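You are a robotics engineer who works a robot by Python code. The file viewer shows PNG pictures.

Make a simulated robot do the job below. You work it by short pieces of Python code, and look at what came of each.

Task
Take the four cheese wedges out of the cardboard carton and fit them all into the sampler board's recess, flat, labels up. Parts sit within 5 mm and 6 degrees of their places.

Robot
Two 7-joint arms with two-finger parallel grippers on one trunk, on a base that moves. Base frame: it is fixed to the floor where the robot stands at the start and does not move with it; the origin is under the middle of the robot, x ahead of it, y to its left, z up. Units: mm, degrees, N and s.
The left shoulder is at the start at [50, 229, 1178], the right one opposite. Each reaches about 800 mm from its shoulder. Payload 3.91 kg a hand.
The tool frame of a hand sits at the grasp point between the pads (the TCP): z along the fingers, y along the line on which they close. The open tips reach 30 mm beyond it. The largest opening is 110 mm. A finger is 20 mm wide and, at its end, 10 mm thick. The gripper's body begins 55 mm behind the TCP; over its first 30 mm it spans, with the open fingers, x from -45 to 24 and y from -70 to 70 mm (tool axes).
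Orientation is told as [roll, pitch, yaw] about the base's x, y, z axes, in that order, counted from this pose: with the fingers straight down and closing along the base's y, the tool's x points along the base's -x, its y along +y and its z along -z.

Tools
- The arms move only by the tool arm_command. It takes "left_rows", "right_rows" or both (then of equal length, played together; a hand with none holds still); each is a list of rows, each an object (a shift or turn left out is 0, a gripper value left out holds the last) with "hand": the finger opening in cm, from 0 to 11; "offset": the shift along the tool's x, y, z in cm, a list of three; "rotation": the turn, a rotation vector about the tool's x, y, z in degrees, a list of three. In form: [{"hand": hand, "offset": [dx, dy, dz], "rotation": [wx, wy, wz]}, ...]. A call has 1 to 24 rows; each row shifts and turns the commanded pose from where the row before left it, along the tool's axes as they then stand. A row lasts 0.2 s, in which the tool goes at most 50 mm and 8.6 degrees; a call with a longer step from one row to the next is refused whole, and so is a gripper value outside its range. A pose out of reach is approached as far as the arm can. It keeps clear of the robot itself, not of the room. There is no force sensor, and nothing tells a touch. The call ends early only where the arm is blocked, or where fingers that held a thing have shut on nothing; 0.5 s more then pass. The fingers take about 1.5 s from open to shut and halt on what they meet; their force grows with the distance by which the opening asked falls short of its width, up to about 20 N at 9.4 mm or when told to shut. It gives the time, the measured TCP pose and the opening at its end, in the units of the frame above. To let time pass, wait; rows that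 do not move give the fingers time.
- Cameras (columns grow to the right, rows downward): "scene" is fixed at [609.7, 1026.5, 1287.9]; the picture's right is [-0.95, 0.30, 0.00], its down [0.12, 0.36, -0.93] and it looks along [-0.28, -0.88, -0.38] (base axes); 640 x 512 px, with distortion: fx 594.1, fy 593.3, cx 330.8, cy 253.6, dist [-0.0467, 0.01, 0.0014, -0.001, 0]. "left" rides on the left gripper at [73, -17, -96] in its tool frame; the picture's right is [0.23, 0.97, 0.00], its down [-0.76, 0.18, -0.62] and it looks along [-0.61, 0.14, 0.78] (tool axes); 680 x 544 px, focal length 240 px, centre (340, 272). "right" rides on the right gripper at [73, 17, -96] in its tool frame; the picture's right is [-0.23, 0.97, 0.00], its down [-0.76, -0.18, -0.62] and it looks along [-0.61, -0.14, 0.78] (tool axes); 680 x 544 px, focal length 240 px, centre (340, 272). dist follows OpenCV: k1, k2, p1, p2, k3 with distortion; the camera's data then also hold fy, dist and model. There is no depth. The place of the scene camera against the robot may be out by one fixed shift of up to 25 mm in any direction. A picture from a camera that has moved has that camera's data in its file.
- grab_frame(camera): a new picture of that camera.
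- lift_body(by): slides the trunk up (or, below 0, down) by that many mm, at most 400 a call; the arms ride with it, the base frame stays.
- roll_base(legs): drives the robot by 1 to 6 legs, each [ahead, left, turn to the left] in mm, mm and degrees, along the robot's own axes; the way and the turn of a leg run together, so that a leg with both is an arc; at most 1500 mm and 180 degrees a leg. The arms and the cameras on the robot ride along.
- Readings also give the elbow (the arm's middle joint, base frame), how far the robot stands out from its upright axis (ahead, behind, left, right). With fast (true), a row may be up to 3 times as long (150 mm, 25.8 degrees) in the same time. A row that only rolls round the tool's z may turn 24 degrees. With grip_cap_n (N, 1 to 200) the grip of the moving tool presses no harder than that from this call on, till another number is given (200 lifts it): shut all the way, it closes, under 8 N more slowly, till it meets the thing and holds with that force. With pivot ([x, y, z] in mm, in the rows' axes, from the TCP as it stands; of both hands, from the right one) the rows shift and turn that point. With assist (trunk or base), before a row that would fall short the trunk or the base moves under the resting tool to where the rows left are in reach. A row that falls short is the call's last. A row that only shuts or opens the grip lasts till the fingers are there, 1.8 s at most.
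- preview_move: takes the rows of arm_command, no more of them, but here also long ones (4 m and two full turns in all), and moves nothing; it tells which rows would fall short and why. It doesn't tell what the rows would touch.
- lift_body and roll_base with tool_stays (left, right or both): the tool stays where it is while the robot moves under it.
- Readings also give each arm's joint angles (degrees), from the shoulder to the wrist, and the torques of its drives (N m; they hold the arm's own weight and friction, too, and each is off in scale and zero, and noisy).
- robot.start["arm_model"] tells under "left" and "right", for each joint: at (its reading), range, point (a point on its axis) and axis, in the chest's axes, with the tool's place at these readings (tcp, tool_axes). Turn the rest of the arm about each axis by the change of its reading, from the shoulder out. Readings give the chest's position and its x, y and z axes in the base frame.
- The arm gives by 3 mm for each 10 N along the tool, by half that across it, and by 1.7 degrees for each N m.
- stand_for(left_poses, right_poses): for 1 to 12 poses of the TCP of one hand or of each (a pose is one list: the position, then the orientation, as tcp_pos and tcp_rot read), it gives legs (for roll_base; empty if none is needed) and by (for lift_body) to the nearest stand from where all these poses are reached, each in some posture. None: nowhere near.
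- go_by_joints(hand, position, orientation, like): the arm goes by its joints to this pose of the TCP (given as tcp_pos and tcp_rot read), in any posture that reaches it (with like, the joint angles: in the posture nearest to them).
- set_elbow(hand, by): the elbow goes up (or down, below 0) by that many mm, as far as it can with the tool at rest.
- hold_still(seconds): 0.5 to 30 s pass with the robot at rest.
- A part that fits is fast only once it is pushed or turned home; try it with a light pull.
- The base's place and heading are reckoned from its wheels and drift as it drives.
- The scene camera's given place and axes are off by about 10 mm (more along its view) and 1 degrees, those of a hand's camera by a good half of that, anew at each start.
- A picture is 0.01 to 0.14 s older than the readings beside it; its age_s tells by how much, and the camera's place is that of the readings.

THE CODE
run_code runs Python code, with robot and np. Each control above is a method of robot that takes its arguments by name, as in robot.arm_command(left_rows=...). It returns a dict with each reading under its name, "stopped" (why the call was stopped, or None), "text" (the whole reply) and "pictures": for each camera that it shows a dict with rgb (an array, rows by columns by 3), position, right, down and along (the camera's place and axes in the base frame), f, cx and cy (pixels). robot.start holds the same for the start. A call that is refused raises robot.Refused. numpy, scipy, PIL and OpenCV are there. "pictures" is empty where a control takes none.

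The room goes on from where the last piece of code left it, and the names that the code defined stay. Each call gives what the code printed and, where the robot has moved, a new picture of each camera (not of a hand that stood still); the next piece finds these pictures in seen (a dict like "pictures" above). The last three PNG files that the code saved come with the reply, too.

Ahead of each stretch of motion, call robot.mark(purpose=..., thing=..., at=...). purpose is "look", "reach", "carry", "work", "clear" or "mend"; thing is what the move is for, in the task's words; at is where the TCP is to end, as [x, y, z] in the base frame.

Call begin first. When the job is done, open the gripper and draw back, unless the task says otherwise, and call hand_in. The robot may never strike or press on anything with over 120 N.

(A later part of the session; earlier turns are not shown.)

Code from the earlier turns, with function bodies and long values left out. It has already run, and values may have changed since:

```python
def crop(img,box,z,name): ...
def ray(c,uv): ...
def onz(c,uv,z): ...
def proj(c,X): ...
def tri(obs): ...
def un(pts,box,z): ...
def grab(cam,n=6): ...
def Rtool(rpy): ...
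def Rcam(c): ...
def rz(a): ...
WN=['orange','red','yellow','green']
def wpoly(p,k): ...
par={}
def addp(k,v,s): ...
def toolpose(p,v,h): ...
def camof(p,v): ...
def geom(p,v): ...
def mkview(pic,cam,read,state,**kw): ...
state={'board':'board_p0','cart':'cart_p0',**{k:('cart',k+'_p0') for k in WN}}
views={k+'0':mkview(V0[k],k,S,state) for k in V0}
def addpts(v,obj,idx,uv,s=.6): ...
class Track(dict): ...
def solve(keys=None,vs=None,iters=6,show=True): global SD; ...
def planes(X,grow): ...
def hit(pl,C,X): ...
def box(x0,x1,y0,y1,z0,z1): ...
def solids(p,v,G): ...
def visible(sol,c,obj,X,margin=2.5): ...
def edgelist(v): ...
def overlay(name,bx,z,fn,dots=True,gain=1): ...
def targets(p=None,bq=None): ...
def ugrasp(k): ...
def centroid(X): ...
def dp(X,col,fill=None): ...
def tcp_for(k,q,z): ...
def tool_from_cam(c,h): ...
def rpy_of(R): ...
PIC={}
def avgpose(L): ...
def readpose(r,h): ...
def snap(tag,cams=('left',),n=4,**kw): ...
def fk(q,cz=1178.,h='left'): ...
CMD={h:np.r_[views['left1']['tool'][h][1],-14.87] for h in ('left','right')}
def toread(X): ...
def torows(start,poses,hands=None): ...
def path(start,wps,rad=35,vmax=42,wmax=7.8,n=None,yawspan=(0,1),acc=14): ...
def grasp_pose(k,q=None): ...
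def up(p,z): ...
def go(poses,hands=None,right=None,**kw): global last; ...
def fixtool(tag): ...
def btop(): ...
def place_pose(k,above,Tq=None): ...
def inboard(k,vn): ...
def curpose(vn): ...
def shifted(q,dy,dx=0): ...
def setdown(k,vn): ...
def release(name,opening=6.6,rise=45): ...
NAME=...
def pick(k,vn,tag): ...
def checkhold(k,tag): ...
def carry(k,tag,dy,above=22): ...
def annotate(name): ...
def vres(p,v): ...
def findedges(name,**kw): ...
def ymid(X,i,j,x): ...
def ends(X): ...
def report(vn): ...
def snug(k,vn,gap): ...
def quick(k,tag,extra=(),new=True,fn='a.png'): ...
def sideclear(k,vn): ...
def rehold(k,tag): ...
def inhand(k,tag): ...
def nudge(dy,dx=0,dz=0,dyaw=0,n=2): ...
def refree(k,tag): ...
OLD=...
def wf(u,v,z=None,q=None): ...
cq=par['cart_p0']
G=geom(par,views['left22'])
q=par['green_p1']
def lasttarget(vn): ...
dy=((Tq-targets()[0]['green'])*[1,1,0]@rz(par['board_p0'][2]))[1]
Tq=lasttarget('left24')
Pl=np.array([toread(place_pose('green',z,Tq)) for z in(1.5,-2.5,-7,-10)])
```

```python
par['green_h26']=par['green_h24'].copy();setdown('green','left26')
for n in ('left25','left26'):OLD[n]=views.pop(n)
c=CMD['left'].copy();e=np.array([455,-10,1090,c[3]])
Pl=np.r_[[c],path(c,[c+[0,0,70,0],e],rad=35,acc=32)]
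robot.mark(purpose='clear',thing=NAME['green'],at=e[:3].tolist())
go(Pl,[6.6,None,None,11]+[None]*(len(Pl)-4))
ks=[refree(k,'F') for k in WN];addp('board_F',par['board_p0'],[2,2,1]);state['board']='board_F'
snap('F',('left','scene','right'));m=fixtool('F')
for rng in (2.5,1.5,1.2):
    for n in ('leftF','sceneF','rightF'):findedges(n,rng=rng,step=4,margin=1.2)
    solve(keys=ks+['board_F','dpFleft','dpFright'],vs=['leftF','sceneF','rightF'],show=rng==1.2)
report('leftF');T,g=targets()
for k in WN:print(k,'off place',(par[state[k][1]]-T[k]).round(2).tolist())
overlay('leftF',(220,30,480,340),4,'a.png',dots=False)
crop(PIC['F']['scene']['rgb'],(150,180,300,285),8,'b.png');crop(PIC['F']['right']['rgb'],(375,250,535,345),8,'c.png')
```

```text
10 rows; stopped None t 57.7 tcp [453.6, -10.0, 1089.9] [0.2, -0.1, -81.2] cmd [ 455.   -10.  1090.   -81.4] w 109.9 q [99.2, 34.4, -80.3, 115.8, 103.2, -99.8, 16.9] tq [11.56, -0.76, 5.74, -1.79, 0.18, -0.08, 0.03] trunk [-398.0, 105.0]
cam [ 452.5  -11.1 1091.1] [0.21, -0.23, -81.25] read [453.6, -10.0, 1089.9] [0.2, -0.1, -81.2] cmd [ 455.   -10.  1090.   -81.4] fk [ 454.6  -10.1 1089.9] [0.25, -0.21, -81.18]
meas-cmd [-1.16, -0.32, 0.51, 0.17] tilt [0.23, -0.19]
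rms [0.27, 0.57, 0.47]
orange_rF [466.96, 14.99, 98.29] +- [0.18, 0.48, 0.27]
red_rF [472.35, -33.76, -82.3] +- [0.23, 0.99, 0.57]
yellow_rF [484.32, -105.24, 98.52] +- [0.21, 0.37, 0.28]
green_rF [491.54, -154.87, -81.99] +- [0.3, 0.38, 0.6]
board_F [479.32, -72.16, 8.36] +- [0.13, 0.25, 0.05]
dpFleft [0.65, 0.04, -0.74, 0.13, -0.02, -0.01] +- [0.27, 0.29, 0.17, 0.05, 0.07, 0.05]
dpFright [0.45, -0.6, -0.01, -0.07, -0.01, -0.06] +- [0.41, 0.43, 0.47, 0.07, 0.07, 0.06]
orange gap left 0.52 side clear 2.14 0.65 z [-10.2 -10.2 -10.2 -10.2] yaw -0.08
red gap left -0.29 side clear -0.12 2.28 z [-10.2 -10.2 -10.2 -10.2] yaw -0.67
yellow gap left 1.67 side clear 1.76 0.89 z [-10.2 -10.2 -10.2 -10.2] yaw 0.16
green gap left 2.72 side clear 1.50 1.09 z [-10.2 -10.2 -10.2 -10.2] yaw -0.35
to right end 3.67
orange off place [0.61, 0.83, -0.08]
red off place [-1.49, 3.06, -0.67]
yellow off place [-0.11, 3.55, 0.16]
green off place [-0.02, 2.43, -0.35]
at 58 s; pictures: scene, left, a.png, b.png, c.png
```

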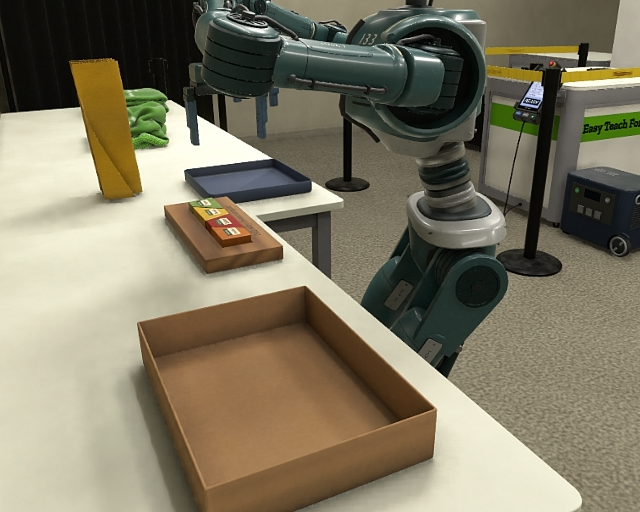

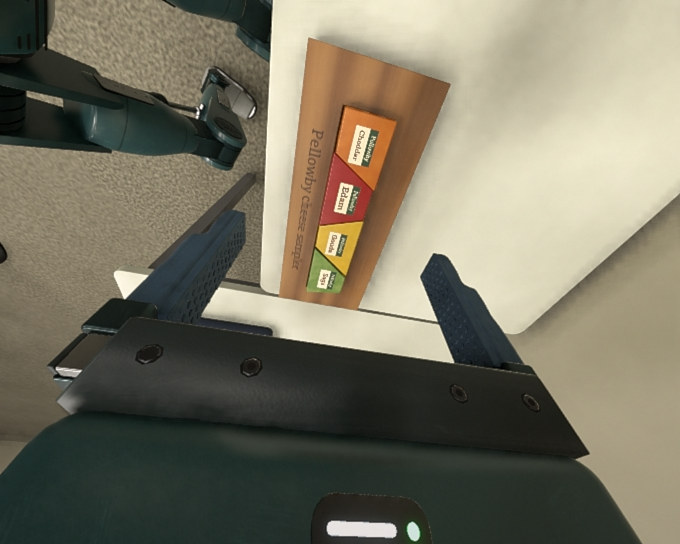

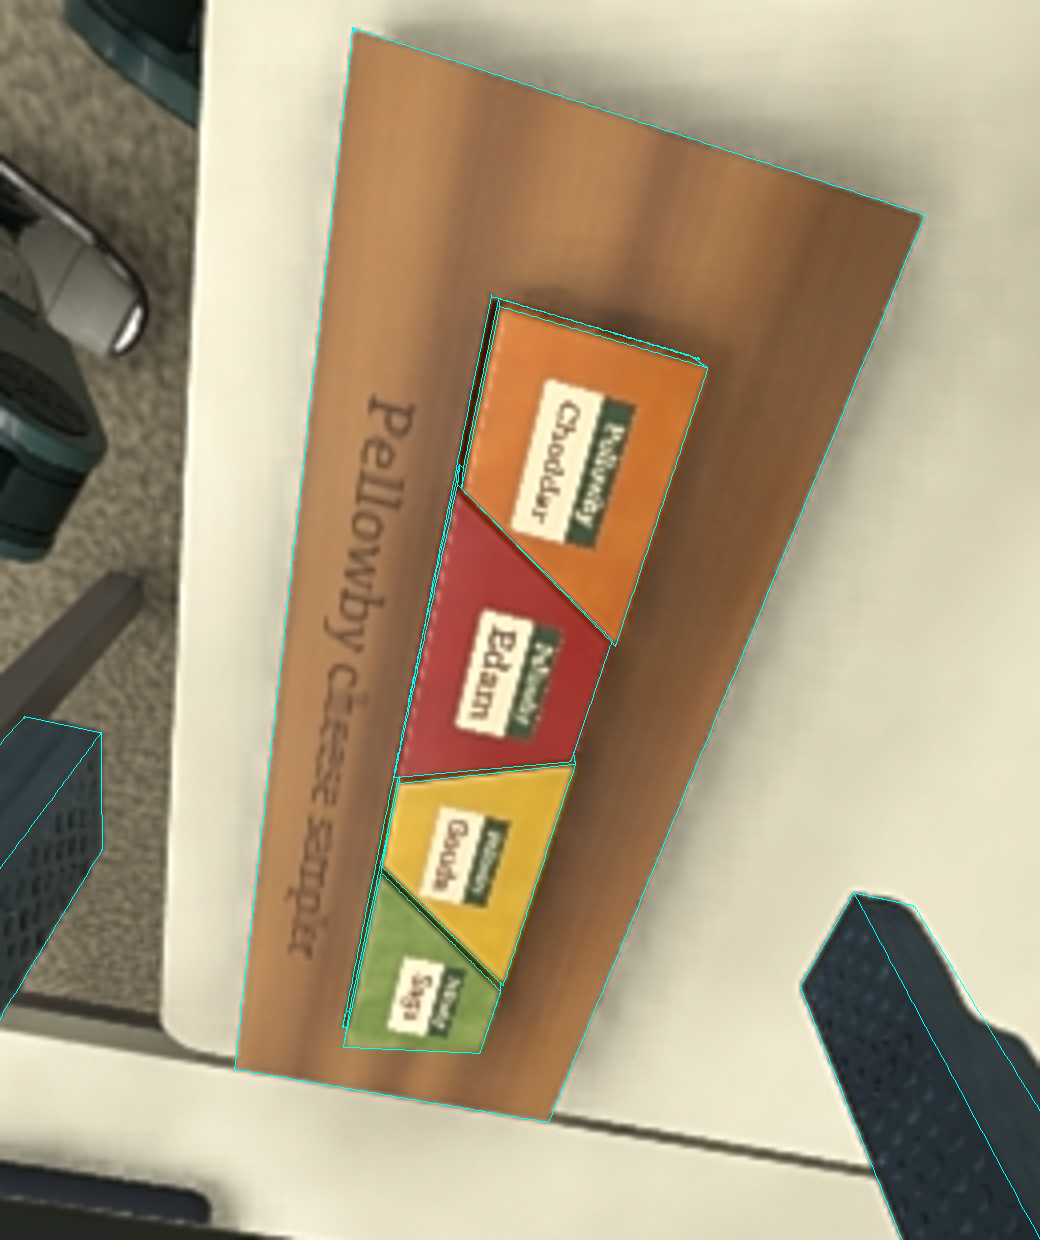

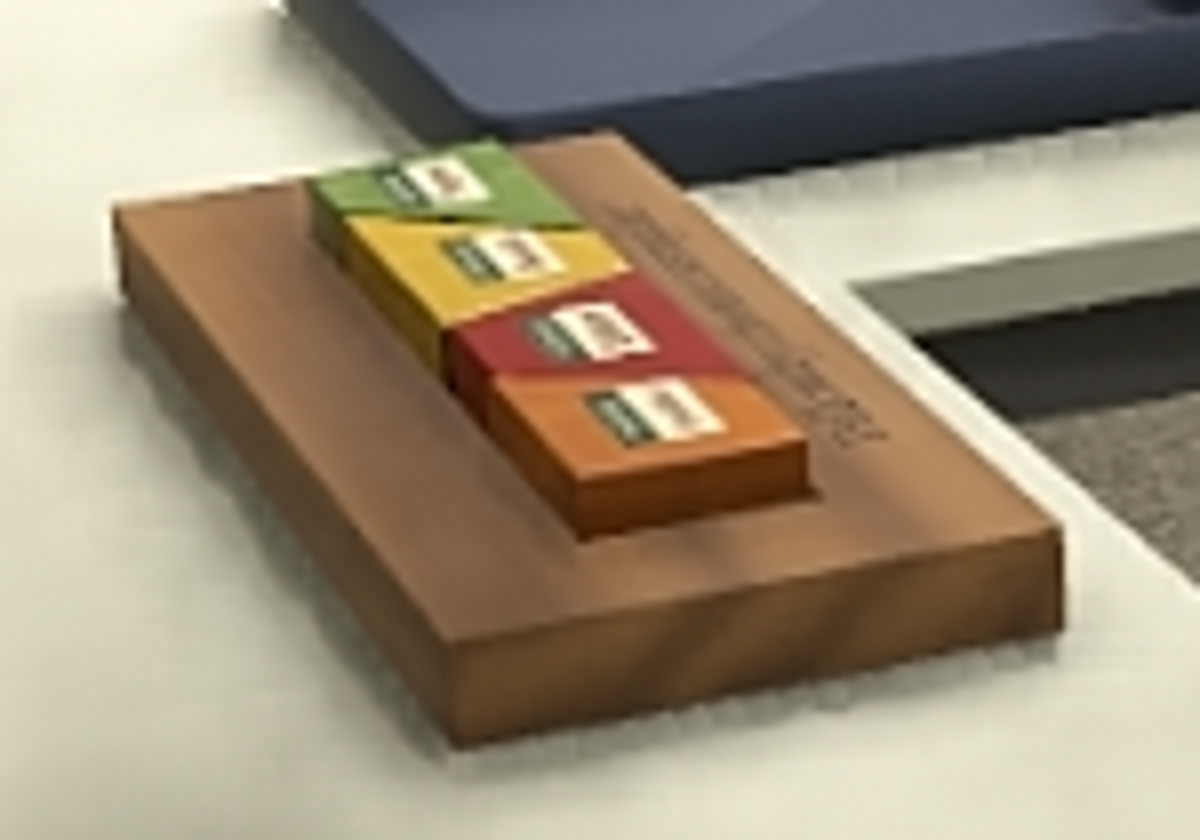

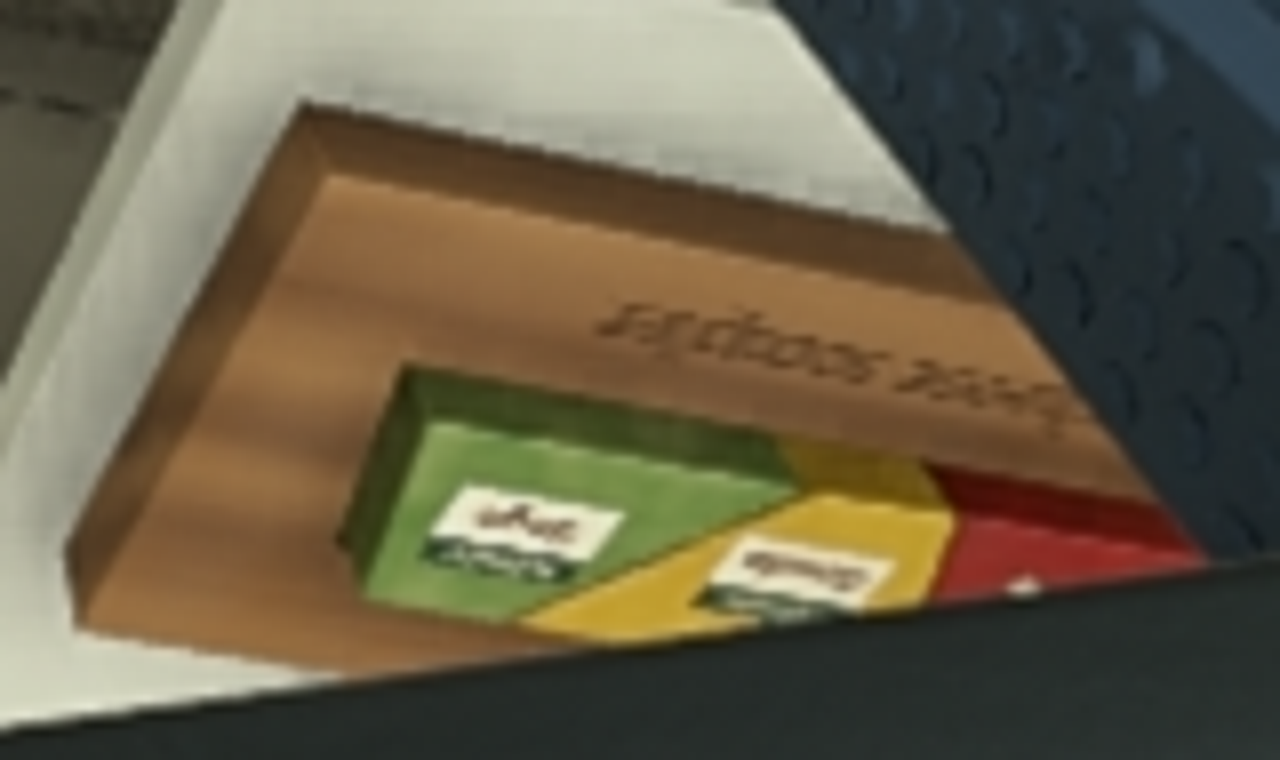

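Request:
hand_in()

```text
Handed in.
```

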